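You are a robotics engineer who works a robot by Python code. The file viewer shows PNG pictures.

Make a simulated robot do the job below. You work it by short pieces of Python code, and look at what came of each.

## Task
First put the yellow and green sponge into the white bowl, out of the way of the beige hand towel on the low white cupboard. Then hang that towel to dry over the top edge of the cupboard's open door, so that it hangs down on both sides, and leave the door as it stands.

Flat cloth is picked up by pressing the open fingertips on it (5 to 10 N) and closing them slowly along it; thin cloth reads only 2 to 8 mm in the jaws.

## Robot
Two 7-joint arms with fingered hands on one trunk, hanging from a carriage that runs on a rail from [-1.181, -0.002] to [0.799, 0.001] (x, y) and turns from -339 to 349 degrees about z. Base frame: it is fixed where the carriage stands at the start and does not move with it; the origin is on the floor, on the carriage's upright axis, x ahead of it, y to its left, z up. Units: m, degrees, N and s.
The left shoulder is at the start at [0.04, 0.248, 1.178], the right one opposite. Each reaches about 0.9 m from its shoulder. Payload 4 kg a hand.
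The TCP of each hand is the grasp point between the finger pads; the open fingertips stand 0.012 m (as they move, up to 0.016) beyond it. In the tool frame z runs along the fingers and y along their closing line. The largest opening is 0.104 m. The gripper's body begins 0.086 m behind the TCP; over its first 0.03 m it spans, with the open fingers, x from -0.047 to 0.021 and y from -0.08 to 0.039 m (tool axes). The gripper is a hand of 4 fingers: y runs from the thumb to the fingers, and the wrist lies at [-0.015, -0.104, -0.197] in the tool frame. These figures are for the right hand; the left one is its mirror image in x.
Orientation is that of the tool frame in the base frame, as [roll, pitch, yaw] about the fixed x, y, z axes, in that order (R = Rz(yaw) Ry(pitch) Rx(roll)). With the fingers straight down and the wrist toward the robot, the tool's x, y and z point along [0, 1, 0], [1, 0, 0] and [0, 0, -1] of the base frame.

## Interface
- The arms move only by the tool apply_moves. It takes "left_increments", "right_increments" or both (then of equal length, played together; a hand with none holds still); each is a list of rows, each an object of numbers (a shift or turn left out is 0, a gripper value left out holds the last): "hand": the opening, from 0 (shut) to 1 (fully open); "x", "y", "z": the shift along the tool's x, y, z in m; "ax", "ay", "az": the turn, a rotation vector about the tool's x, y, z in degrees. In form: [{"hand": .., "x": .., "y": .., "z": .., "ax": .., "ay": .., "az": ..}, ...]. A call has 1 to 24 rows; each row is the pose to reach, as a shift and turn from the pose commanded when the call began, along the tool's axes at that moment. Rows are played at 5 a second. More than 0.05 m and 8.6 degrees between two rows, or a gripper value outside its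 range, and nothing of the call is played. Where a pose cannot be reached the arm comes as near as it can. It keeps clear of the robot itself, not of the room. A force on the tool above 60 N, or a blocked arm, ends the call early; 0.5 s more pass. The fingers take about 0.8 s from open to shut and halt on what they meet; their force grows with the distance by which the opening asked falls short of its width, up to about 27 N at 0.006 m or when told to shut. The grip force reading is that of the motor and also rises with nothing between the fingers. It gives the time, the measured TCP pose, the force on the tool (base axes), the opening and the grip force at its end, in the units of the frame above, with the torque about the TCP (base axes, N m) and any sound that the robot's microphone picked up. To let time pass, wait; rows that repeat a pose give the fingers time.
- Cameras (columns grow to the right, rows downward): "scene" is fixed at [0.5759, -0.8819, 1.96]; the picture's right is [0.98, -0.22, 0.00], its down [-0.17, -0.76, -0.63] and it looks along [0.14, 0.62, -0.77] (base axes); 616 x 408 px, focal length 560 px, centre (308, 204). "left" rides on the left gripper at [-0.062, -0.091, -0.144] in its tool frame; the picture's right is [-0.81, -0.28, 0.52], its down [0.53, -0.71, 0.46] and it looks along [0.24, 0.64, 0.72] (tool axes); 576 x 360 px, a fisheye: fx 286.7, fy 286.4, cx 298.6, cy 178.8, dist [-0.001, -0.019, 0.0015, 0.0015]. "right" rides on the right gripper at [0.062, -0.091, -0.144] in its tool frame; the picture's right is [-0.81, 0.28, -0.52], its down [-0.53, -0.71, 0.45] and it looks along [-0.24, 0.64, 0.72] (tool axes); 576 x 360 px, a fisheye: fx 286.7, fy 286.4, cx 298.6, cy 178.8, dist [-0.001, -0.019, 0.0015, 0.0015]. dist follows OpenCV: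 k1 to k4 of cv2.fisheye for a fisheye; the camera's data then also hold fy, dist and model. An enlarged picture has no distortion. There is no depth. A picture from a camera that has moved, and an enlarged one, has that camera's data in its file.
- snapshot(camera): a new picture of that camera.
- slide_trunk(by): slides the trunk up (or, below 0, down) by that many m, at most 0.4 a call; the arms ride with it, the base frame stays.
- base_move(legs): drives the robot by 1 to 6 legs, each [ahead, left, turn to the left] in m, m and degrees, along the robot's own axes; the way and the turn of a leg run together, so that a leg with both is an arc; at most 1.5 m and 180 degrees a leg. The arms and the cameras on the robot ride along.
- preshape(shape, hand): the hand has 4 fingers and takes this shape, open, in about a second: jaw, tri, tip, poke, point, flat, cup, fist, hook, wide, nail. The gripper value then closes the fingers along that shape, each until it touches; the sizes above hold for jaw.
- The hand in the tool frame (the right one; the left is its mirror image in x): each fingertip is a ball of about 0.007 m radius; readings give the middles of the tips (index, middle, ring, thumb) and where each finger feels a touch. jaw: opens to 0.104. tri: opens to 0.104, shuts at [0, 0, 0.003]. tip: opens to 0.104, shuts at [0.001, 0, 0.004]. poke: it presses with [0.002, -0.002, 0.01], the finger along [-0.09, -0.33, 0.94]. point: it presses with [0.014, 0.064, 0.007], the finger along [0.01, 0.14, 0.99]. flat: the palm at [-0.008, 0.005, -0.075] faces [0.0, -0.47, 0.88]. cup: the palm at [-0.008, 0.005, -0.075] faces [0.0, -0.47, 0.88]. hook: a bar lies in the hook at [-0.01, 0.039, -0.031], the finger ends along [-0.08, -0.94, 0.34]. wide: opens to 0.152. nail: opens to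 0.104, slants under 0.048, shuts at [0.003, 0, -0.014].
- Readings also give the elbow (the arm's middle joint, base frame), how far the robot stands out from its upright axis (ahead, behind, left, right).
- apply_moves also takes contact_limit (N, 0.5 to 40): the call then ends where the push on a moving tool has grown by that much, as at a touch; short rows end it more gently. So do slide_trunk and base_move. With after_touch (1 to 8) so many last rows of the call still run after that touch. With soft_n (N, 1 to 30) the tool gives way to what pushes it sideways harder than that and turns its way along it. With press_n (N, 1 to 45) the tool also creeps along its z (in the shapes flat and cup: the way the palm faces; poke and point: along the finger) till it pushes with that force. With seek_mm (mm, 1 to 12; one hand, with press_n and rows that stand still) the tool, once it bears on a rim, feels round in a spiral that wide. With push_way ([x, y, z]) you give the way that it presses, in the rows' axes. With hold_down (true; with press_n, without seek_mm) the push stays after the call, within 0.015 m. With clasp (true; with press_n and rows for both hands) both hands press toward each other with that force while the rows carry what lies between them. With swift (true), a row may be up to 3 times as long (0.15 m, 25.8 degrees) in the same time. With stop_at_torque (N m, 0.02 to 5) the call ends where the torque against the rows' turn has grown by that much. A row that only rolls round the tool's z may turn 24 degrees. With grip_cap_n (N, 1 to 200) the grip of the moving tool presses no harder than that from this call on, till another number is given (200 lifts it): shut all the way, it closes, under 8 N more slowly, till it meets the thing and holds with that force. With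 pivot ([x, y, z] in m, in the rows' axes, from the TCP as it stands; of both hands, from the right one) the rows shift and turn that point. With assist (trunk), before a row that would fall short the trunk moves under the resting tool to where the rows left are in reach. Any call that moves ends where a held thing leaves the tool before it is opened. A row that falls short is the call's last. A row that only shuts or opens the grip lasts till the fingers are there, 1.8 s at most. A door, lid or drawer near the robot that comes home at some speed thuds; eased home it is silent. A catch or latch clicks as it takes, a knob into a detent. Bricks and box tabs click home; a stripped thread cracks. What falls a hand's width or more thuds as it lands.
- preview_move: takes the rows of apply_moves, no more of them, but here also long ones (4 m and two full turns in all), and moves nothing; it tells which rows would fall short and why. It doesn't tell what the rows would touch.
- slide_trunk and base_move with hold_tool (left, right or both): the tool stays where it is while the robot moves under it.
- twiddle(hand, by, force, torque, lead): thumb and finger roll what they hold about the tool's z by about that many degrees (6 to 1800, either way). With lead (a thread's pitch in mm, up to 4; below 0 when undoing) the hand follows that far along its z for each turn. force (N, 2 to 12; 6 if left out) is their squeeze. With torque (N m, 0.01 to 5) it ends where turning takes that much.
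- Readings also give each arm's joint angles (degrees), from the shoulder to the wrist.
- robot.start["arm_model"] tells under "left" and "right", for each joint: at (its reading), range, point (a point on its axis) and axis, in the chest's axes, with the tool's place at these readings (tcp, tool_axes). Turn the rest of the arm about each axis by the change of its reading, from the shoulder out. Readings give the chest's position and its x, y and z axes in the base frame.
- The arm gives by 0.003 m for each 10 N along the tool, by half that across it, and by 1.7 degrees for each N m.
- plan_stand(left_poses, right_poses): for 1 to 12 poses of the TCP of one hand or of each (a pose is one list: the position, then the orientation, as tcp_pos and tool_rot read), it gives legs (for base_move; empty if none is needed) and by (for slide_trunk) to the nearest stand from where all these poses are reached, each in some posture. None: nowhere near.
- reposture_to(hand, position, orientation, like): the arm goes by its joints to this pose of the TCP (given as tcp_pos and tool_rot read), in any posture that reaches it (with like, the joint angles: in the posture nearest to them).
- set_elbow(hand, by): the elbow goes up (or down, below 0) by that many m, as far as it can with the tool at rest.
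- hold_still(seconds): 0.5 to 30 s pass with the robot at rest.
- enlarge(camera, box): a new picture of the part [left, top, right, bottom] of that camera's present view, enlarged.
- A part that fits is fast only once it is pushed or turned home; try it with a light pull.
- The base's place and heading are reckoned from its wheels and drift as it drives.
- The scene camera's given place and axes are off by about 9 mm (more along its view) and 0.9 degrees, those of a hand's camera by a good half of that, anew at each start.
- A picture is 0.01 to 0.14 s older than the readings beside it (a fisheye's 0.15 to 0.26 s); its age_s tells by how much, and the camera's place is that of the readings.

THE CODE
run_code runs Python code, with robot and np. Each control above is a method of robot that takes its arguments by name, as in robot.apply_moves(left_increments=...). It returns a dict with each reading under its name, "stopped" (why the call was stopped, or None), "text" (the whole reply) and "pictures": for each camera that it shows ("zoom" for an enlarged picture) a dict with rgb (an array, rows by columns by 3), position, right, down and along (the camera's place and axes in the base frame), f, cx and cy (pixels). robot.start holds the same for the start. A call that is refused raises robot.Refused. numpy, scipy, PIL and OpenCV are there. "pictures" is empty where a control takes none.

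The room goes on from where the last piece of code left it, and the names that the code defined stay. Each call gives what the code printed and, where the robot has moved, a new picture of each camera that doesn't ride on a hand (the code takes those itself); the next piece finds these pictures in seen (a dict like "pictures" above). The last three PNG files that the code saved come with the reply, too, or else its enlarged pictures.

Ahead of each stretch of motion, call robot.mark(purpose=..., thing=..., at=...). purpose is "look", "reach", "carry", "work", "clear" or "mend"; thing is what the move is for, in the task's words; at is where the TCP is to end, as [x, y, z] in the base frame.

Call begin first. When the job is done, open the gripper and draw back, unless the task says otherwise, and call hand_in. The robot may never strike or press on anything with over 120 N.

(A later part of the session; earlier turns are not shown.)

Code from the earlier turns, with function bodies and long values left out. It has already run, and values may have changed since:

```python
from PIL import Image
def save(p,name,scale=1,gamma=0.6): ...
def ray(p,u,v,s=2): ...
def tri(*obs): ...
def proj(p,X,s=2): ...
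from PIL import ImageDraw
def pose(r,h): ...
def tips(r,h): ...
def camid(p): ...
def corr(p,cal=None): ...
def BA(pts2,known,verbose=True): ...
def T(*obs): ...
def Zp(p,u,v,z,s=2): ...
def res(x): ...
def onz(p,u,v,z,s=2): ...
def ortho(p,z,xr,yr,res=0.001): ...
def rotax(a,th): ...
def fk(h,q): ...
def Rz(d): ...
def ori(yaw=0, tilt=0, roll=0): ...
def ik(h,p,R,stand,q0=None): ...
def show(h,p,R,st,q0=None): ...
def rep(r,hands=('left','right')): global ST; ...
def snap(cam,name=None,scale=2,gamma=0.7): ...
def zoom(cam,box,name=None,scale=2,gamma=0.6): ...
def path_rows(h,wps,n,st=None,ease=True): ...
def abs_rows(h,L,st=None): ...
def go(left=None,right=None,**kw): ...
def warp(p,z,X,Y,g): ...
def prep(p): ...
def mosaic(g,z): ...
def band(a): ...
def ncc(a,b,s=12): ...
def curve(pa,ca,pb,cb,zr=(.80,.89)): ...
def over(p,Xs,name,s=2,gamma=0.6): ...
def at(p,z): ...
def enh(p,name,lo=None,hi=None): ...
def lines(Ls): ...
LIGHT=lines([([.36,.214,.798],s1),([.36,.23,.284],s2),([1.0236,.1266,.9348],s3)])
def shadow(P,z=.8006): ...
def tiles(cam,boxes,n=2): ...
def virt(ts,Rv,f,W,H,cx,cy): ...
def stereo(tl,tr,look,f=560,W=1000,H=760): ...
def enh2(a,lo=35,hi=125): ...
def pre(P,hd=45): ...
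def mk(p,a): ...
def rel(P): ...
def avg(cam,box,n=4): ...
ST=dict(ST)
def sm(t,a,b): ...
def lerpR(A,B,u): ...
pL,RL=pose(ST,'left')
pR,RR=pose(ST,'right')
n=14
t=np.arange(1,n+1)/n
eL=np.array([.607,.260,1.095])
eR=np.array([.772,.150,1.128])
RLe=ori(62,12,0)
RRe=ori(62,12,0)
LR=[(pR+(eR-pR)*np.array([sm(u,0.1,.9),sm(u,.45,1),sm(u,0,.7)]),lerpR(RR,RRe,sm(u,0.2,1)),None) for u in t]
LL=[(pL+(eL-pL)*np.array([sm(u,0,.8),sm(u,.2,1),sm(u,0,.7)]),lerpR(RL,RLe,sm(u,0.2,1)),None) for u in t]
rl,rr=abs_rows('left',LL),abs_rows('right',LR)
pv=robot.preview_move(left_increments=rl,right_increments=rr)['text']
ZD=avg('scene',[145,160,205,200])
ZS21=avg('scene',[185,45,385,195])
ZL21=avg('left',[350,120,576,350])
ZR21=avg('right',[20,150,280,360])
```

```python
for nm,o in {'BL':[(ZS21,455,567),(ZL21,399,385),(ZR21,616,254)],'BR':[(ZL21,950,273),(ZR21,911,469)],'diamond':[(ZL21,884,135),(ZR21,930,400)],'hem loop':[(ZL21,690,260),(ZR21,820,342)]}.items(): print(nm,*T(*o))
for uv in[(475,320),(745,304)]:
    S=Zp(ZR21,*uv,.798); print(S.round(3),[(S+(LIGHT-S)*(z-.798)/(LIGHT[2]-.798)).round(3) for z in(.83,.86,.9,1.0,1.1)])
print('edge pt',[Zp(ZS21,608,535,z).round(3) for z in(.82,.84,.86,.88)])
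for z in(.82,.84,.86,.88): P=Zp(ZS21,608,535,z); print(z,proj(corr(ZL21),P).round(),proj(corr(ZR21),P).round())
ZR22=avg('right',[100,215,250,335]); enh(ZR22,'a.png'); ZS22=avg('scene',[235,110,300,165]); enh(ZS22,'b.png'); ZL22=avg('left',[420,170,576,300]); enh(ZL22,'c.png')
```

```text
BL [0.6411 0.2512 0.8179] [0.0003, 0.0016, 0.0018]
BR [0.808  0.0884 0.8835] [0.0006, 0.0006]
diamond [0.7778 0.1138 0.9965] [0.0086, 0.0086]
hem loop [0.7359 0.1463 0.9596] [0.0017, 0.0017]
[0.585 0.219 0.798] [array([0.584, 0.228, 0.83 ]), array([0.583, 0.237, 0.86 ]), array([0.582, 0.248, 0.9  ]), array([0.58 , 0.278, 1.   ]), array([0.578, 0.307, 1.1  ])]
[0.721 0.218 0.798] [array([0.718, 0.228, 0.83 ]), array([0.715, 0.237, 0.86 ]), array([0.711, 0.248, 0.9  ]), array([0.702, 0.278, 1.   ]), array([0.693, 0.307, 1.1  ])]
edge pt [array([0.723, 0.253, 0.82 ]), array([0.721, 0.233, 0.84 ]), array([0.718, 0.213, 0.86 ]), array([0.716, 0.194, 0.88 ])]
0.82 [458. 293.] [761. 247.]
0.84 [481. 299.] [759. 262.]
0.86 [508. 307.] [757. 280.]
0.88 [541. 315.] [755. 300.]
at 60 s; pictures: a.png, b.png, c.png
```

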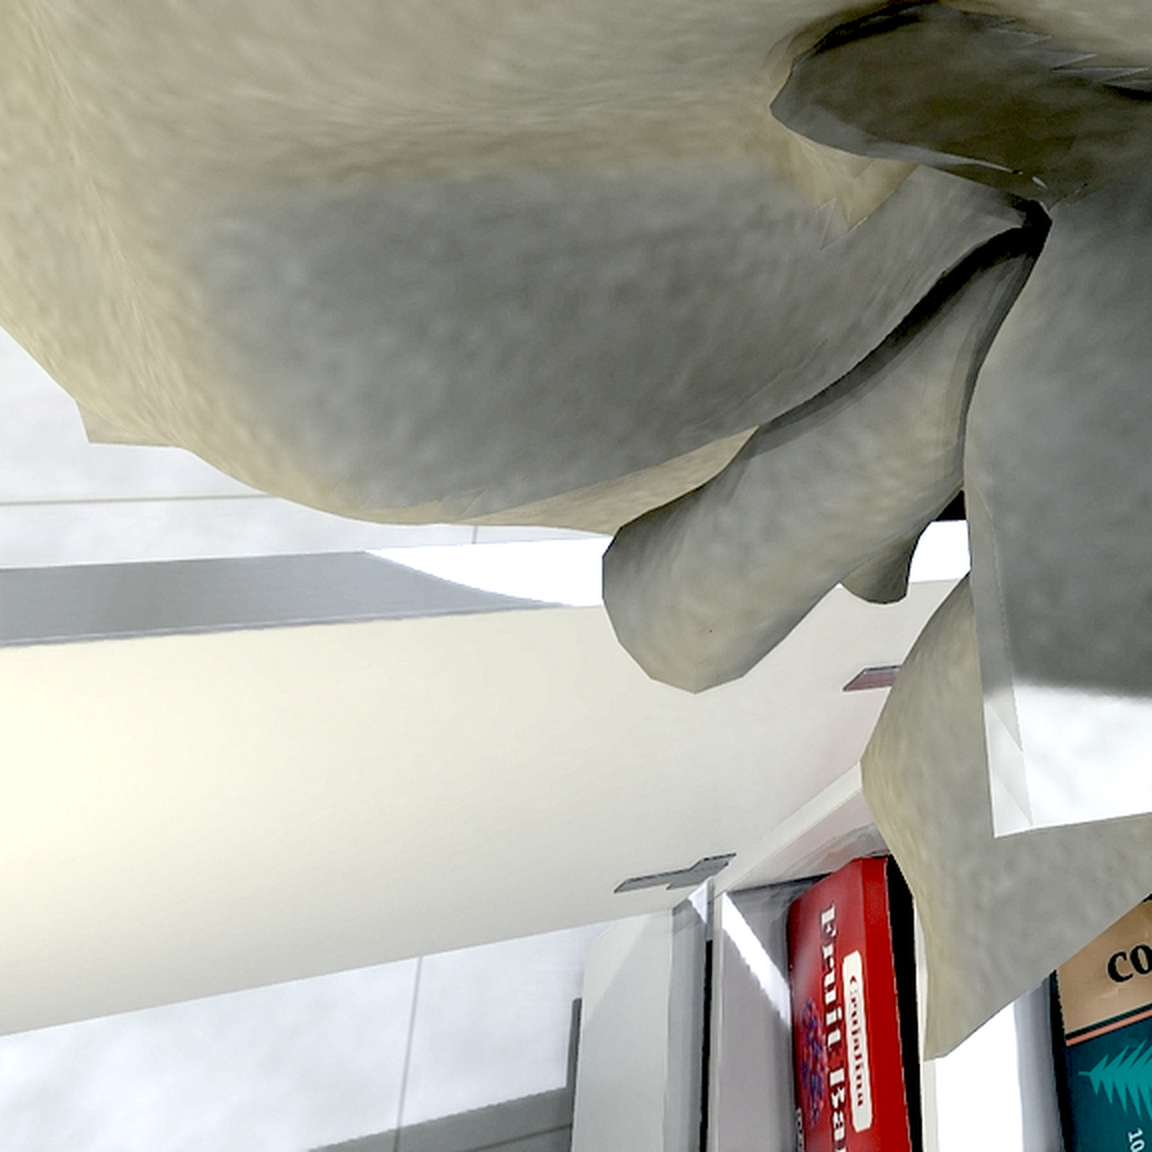

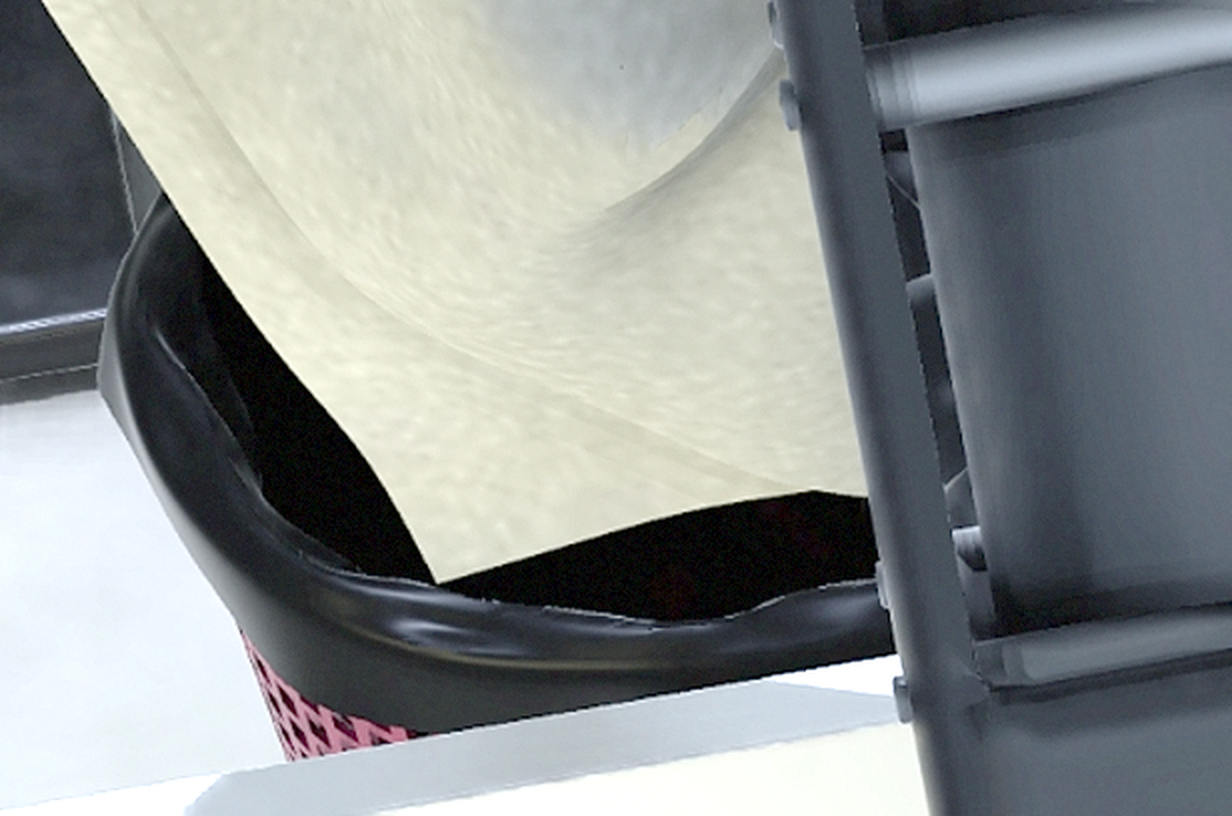

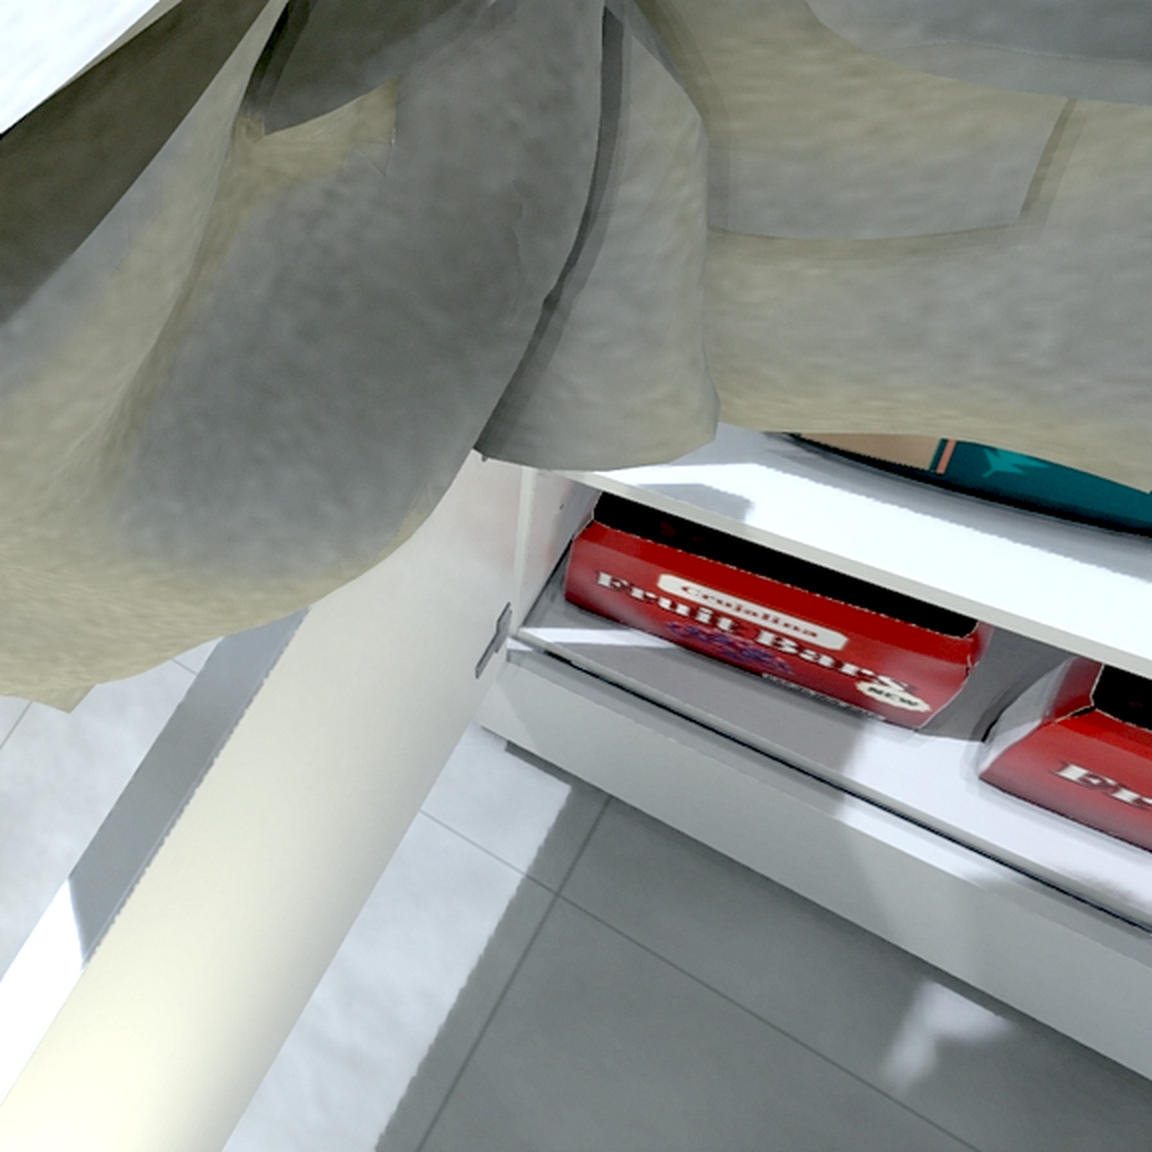

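```python
print('near corner?',[Zp(ZR22,905,598,z).round(3) for z in(.82,.84,.86,.9,.94)], 'edge',[Zp(ZR22,610,532,z).round(3) for z in(.84,.86)])
pL,RL=pose(ST,'left'); pR,RR=pose(ST,'right')
n=9; t=np.arange(1,n+1)/n
eL=np.array([.605,.252,1.018]); eR=np.array([.772,.143,1.058])
LR=[(pR+(eR-pR)*sm(u,0,1),RR,None) for u in t]
LL=[(pL+(eL-pL)*sm(u,0,1),RL,None) for u in t]
robot.mark(purpose='carry',thing='beige hand towel',at=list(map(float,eR)))
r=go(left=abs_rows('left',LL),right=abs_rows('right',LR))
```

```text
near corner? [array([0.83 , 0.198, 0.82 ]), array([0.822, 0.192, 0.84 ]), array([0.815, 0.186, 0.86 ]), array([0.799, 0.174, 0.9  ]), array([0.784, 0.163, 0.94 ])] edge [array([0.748, 0.214, 0.84 ]), array([0.744, 0.207, 0.86 ])]
t 62.4 stopped None base [0.4864, 0.0019, 44.9] chest [0.4842, -0.0, 1.5574]
  left [0.6048, 0.2527, 1.0194] [168.1, 0.0, 151.9] F [-0.1, 0.1, 0.5] gap 0.0055 grip 20.1 q [-12.1, 29.6, -64.3, 114.4, -48.3, -81.3, 92.2] el [0.2062, 0.2677, 1.2653]
  right [0.7725, 0.145, 1.0585] [167.7, 0.0, 152.4] F [-0.3, -0.3, -1.2] gap 0.0096 grip 19.6 q [-31.7, 26.5, -31.4, 125.4, -23.2, -41.0, 35.2] el [0.6835, -0.3329, 1.2919]
at 62 s; pictures: scene
```

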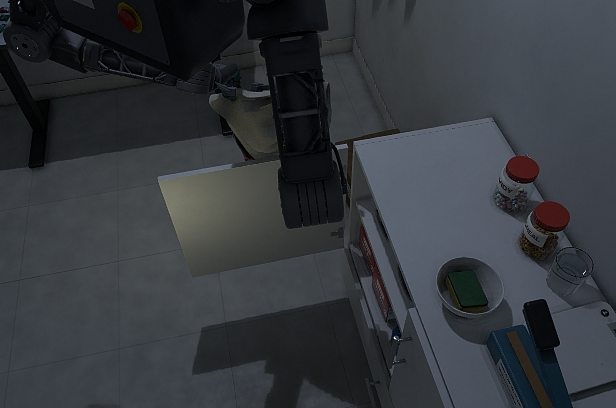

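```python
ZS23=avg('scene',[195,75,355,205]); enh(ZS23,'a.png'); ZL23=avg('left',[370,150,560,340]); enh(ZL23,'b.png'); ZR23=avg('right',[50,180,260,350]); enh(ZR23,'c.png')
```

```text
at 64 s; pictures: a.png, b.png, c.png
```

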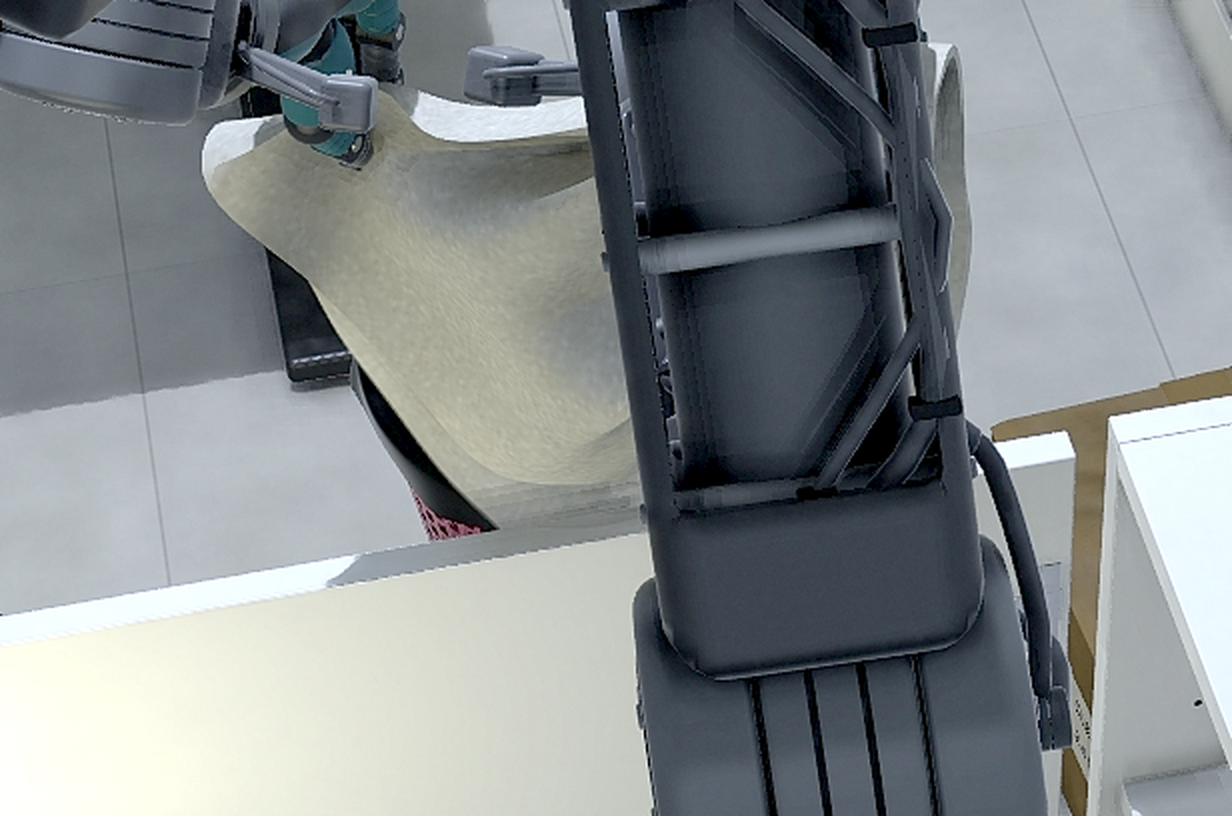

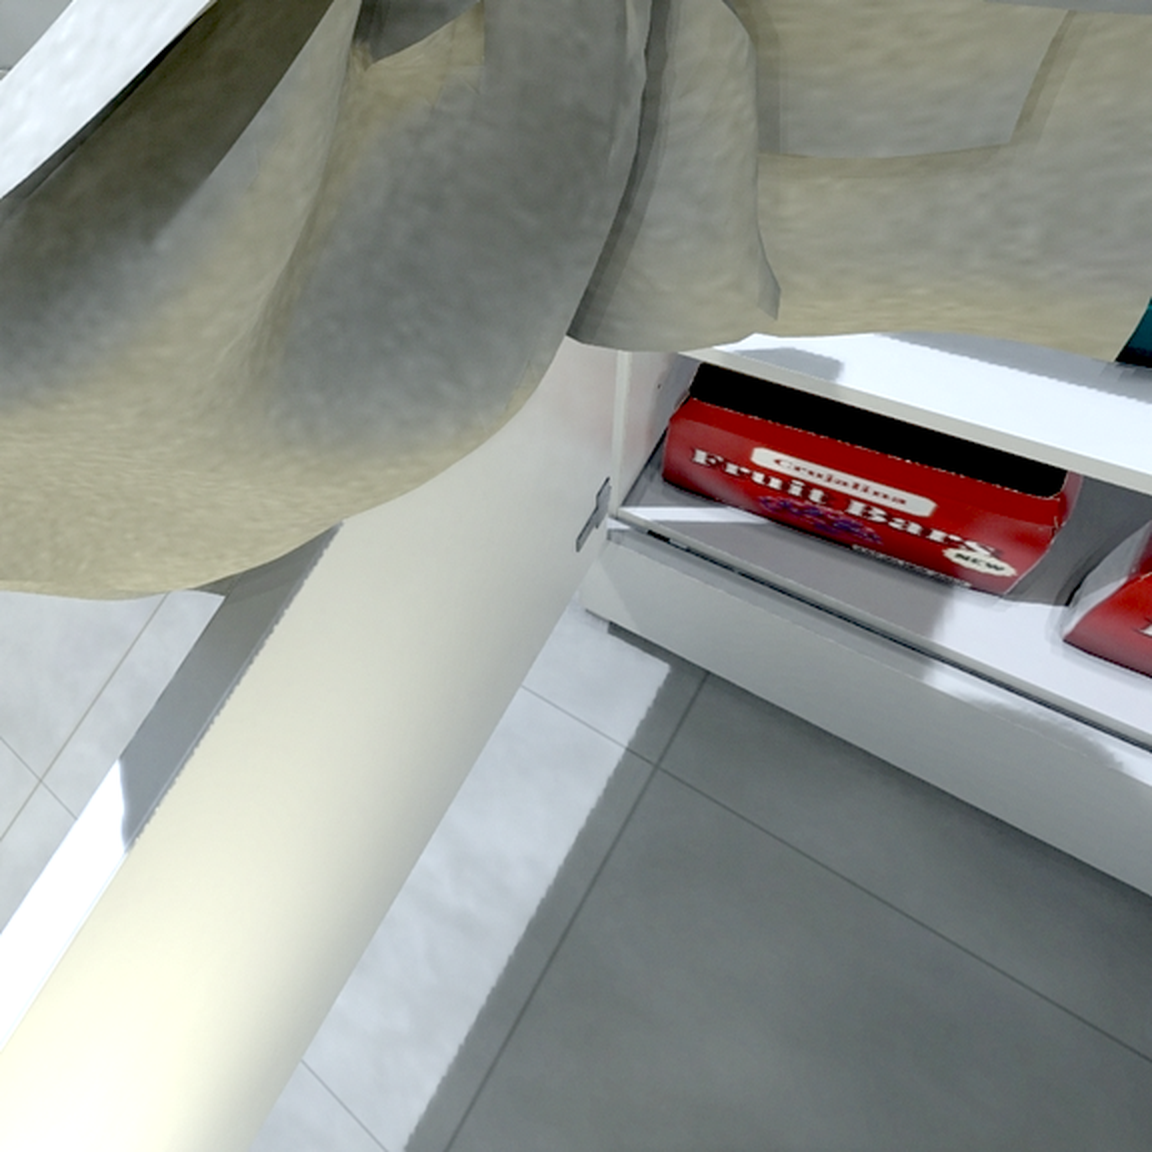

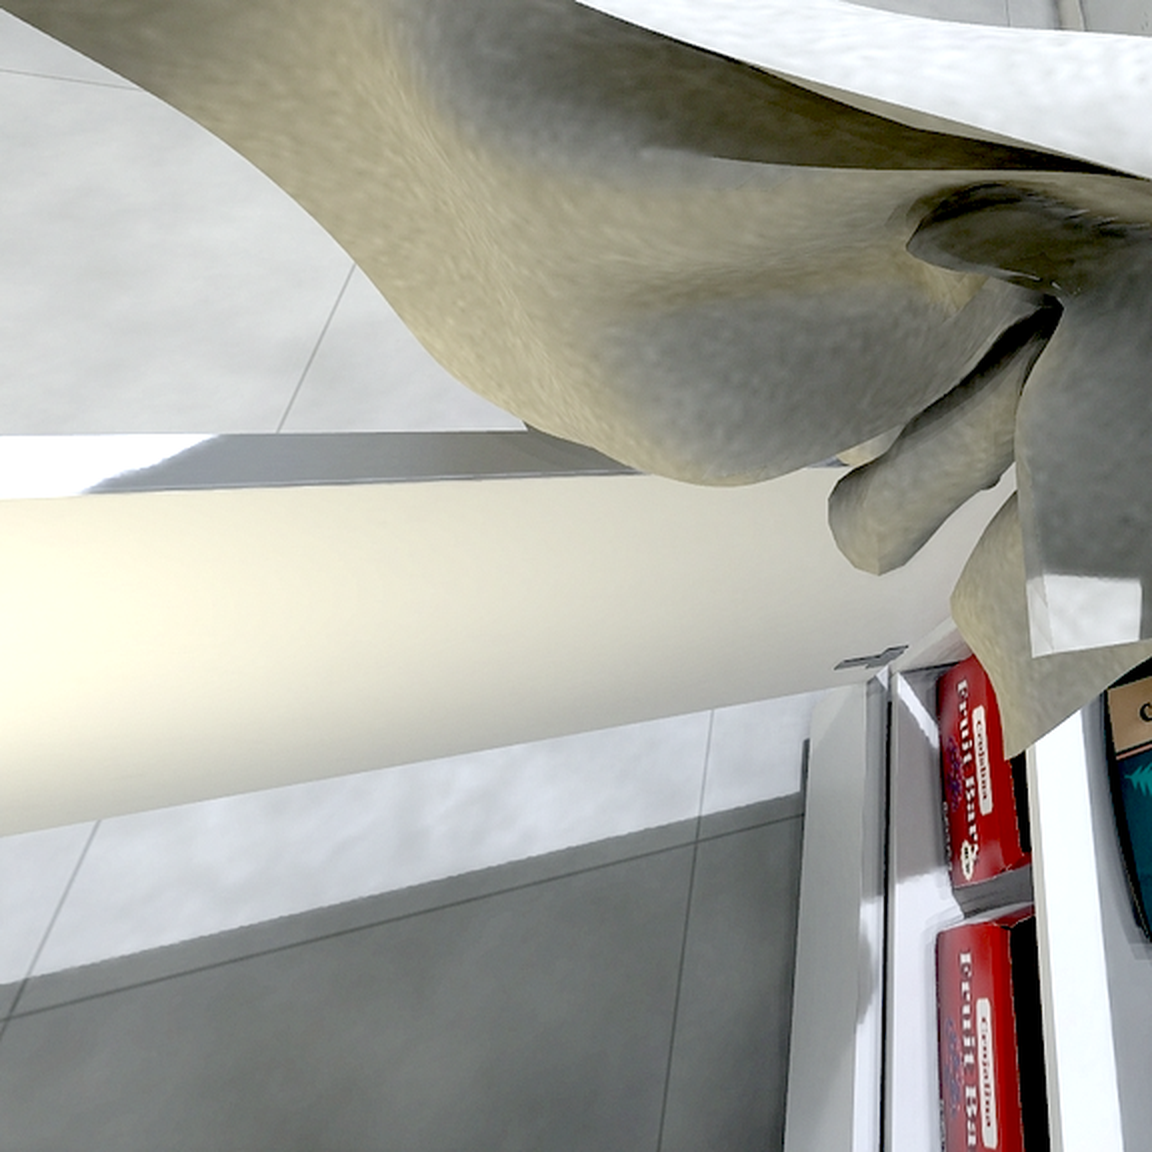

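```python
cand=[[.77,.209,.76],[.77,.209,.78],[.75,.21,.785],[.73,.212,.795],[.79,.205,.76],[.77,.222,.80],[.79,.24,.80],[.72,.214,.798]]
ZS24=avg('scene',[255,120,345,180]); ZR24=avg('right',[140,230,230,320]); ZL24=avg('left',[450,190,560,280])
for p,nm in((ZS24,'a.png'),(ZR24,'b.png'),(ZL24,'c.png')):
    enh(p,nm); im=Image.open(nm); d=ImageDraw.Draw(im)
    for i,X in enumerate(cand):
        u,v=proj(corr(p),X); d.ellipse([u-3,v-3,u+3,v+3],outline=(255,0,0)); d.text((u+5,v),str(i),fill=(255,0,0))
    im.save(nm)
```

```text
at 64 s; pictures: a.png, b.png, c.png
```

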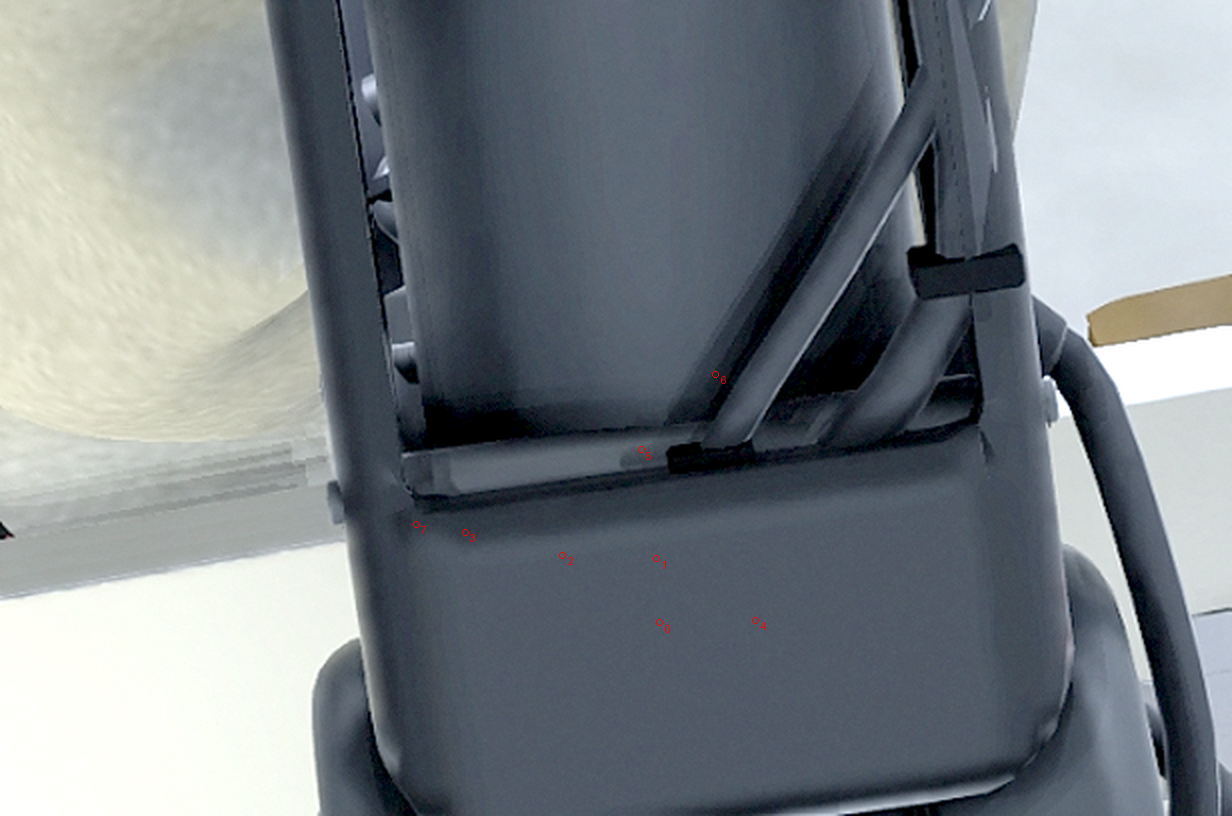

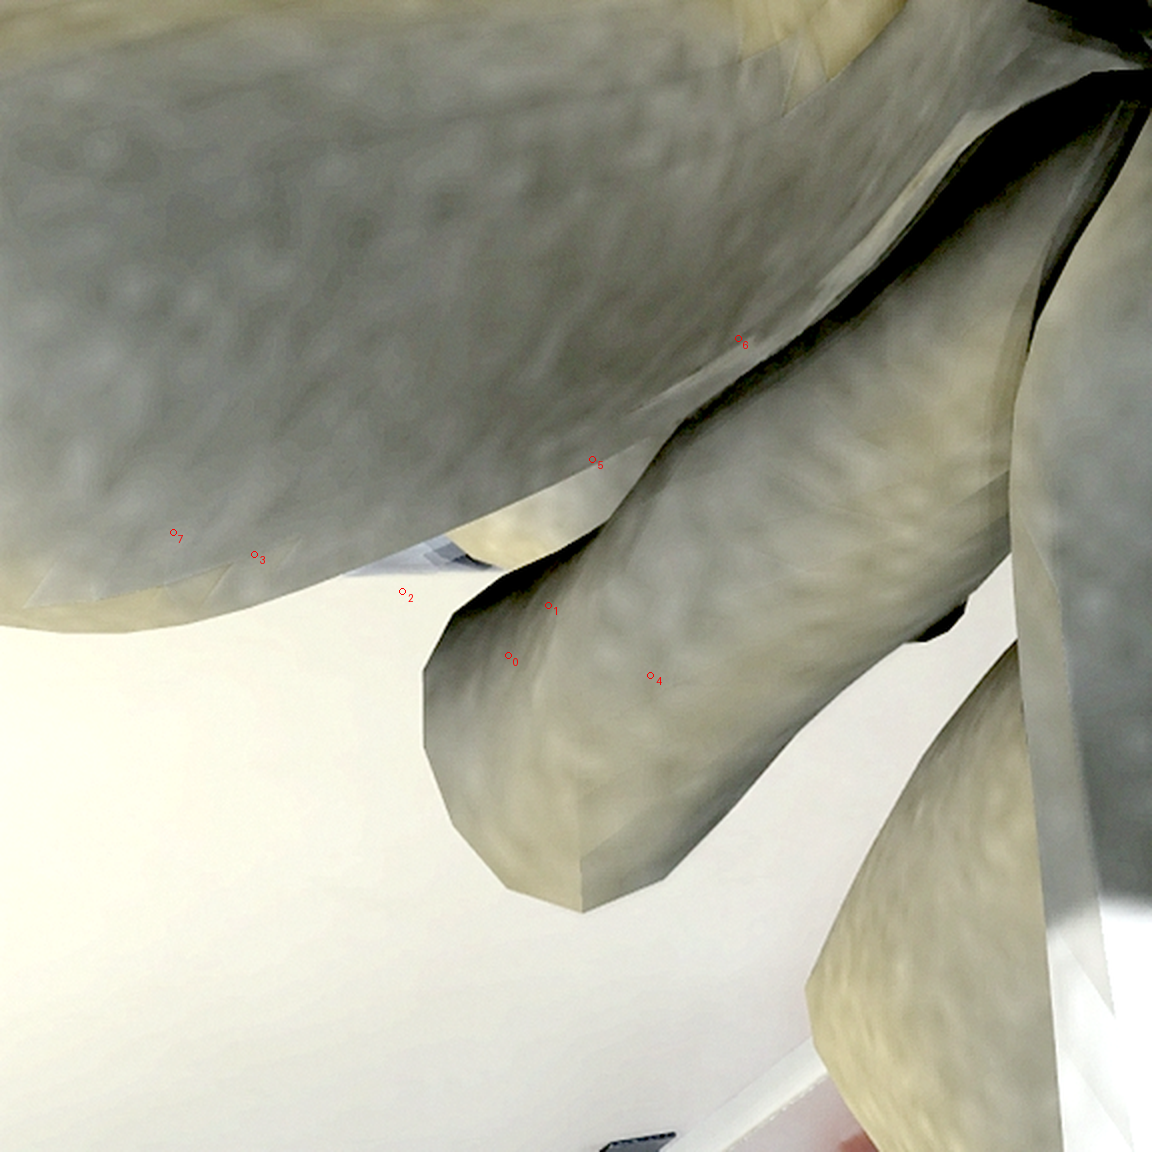

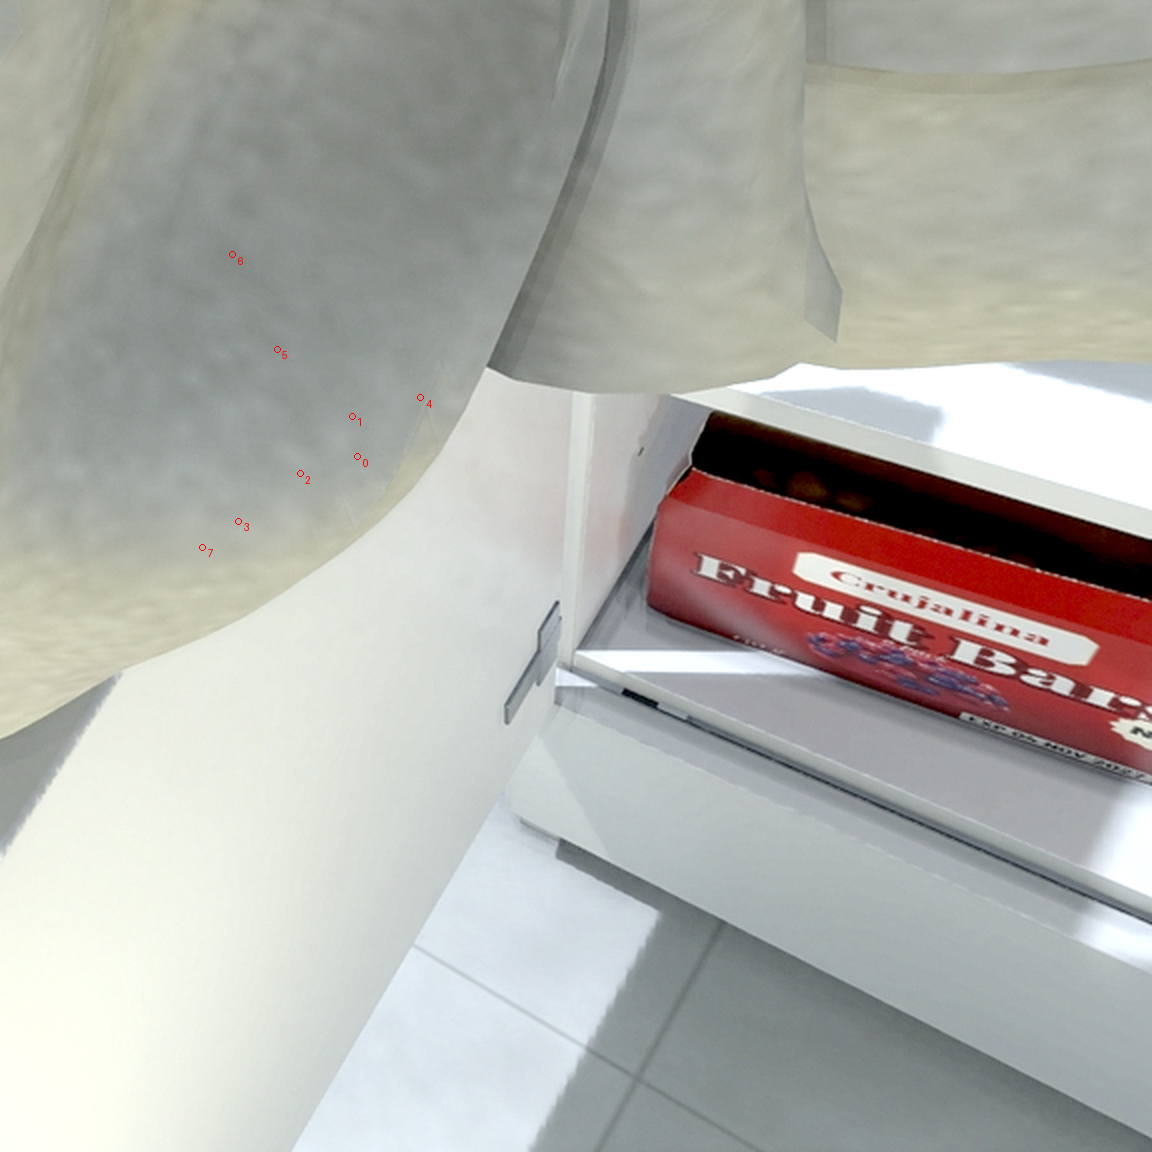

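```python
pL,RL=pose(ST,'left'); pR,RR=pose(ST,'right')
n=8; t=np.arange(1,n+1)/n
eL=np.array([.612,.232,1.016]); eR=np.array([.768,.116,1.058])
RLe=ori(68,12,0); RRe=ori(86,12,0)
LR=[(pR+(eR-pR)*sm(u,0,1),lerpR(RR,RRe,sm(u,0,1)),None) for u in t]
LL=[(pL+(eL-pL)*sm(u,0,1),lerpR(RL,RLe,sm(u,0,1)),None) for u in t]
rl,rr=abs_rows('left',LL),abs_rows('right',LR)
pv=robot.preview_move(left_increments=rl,right_increments=rr)['text']; print(pv)
if 'every row is in reach' in pv:
    robot.mark(purpose='mend',thing='beige hand towel',at=list(map(float,eR)))
    r=go(left=rl,right=rr)
```

```text
every row is in reach
left fingertips at the last pose, as now bent (base frame): [[0.622, 0.241, 1.013], [0.606, 0.245, 1.013], [0.589, 0.248, 1.015], [0.611, 0.225, 1.012]]
right fingertips at the last pose, as now bent (base frame): [[0.762, 0.133, 1.058], [0.78, 0.13, 1.058], [0.796, 0.123, 1.059], [0.764, 0.111, 1.055]]
t 65.8 stopped None base [0.4864, 0.0019, 44.9] chest [0.4842, -0.0001, 1.5574]
  left [0.6136, 0.2316, 1.0146] [168.0, 0.1, 157.8] F [0.3, 0.1, -0.5] gap 0.0055 grip 20.3 q [-13.2, 23.3, -64.5, 110.3, -51.4, -85.9, 94.7] el [0.2282, 0.2383, 1.2513]
  right [0.7677, 0.116, 1.0586] [168.1, 0.1, 175.9] F [0.8, 0.2, -0.8] gap 0.0096 grip 20.3 q [-22.4, 50.1, -38.6, 126.7, -0.3, -29.1, 25.1] el [0.812, -0.3609, 1.3426]
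at 66 s; pictures: scene
```

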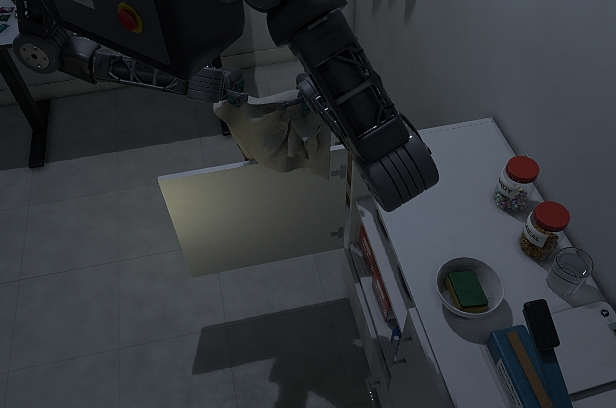

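```python
ZS25=avg('scene',[195,75,365,205]); enh(ZS25,'a.png'); ZL25=avg('left',[370,150,560,340]); enh(ZL25,'b.png'); ZR25=avg('right',[20,150,260,350]); enh(ZR25,'c.png')
```

```text
at 68 s; pictures: a.png, b.png, c.png
```

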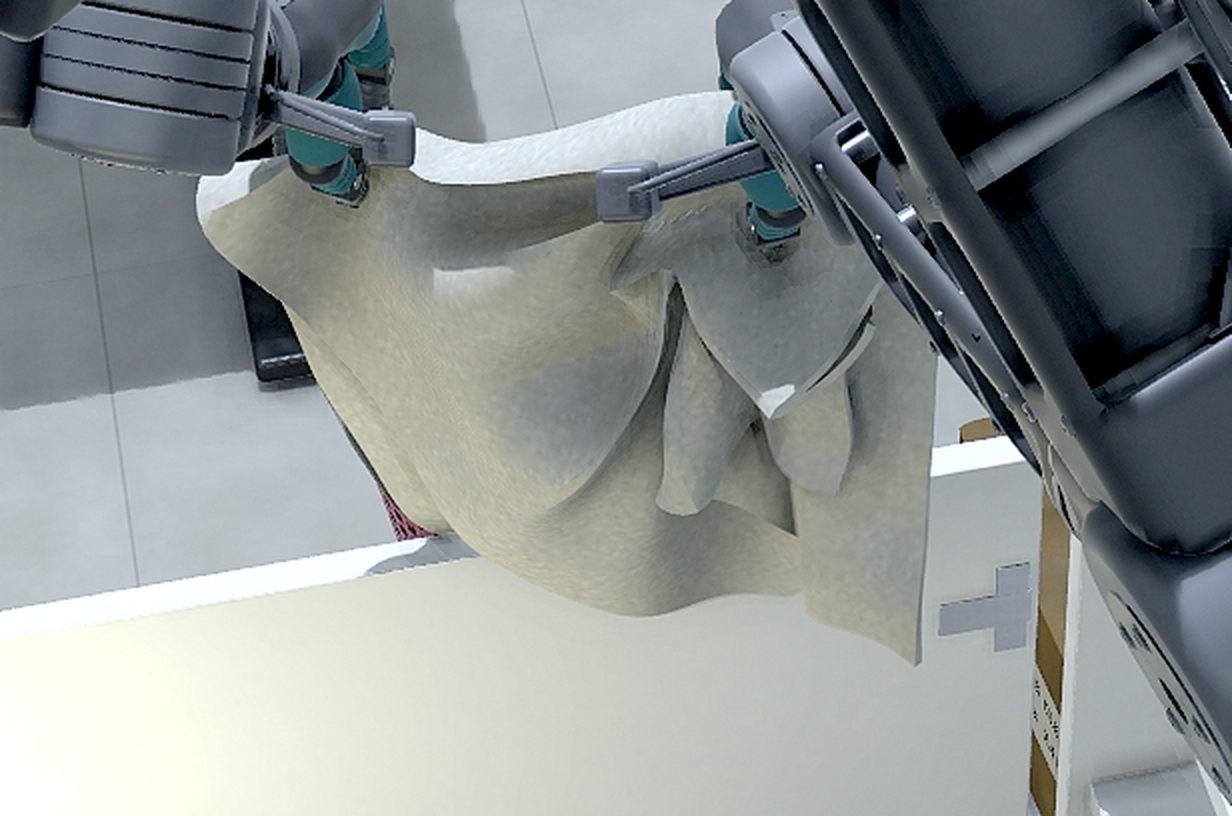

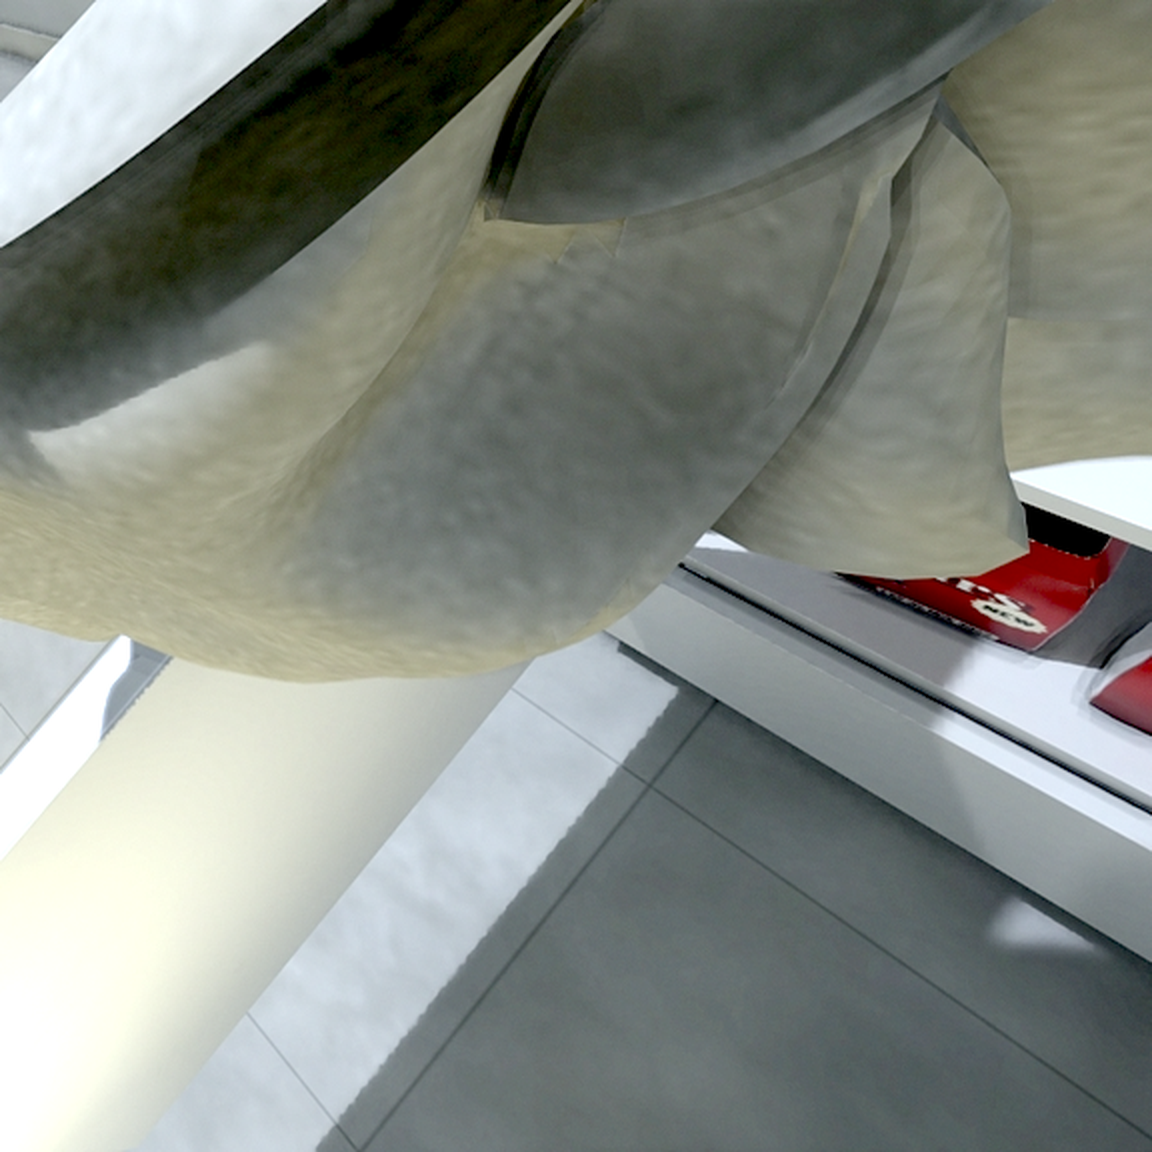

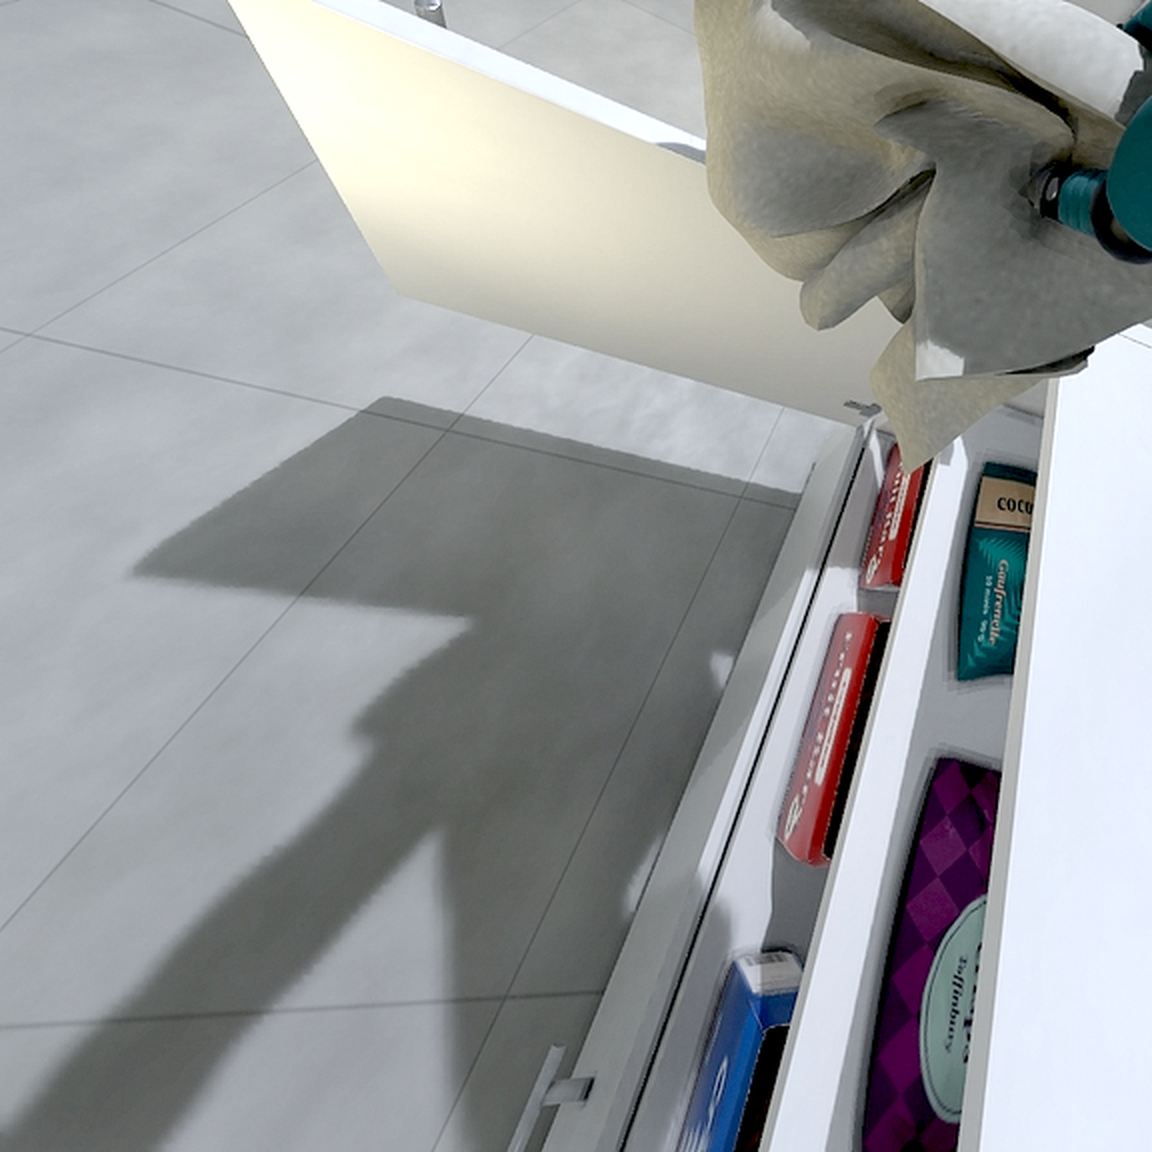

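```python
print('BR',*T((ZS25,917,665),(ZR25,910,474)),'hem2',*T((ZS25,808,612),(ZR25,871,375)))
print('near edge'); curve(ZS25,[(400,450),(440,515),(500,565),(570,600),(640,616)],ZR25,[(697,0),(703,80),(707,190),(740,235),(780,273),(803,281)],zr=(.72,.95))
curve(ZS25,[(440,515),(500,565),(570,600),(640,616)],ZL25,[(0,620),(120,635),(175,657),(300,682),(450,675),(540,655)],zr=(.72,.95))
for y in(.21,.19,.17,.15):
    o,d=ray(corr(ZS25),800,593); print((o+d*(y-o[1])/d[1]).round(3))
ZS26=avg('scene',[235,135,285,170]); enh(ZS26,'a.png'); ZS27=avg('scene',[280,135,335,185]); enh(ZS27,'b.png'); ZL27=avg('left',[350,260,440,330]); enh(ZL27,'c.png')
```

```text
BR [0.8117 0.0673 0.8422] [0.0028, 0.0028] hem2 [0.7728 0.1069 0.8418] [0.002, 0.002]
near edge
    (400, 450) [0.6134 0.2039 0.8815] 0.1
    (440, 515) [0.6258 0.1926 0.8495] 0.3
    (500, 565) [0.6472 0.1675 0.8385] 0.3
    (570, 600) [0.6756 0.1651 0.811 ] 0.1
    (640, 616) [0.7054 0.1607 0.7975] 0.1
    (440, 515) [0.6258 0.1926 0.8495] 0.1
    (500, 565) [0.6472 0.1684 0.8375] 0.6
    (570, 600) [0.6741 0.1488 0.829 ] 0.4
    (640, 616) [0.7031 0.1423 0.818 ] 35.9
[0.788 0.21  0.739]
[0.784 0.19  0.761]
[0.78  0.17  0.783]
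[0.776 0.15  0.806]
at 68 s; pictures: a.png, b.png, c.png
```

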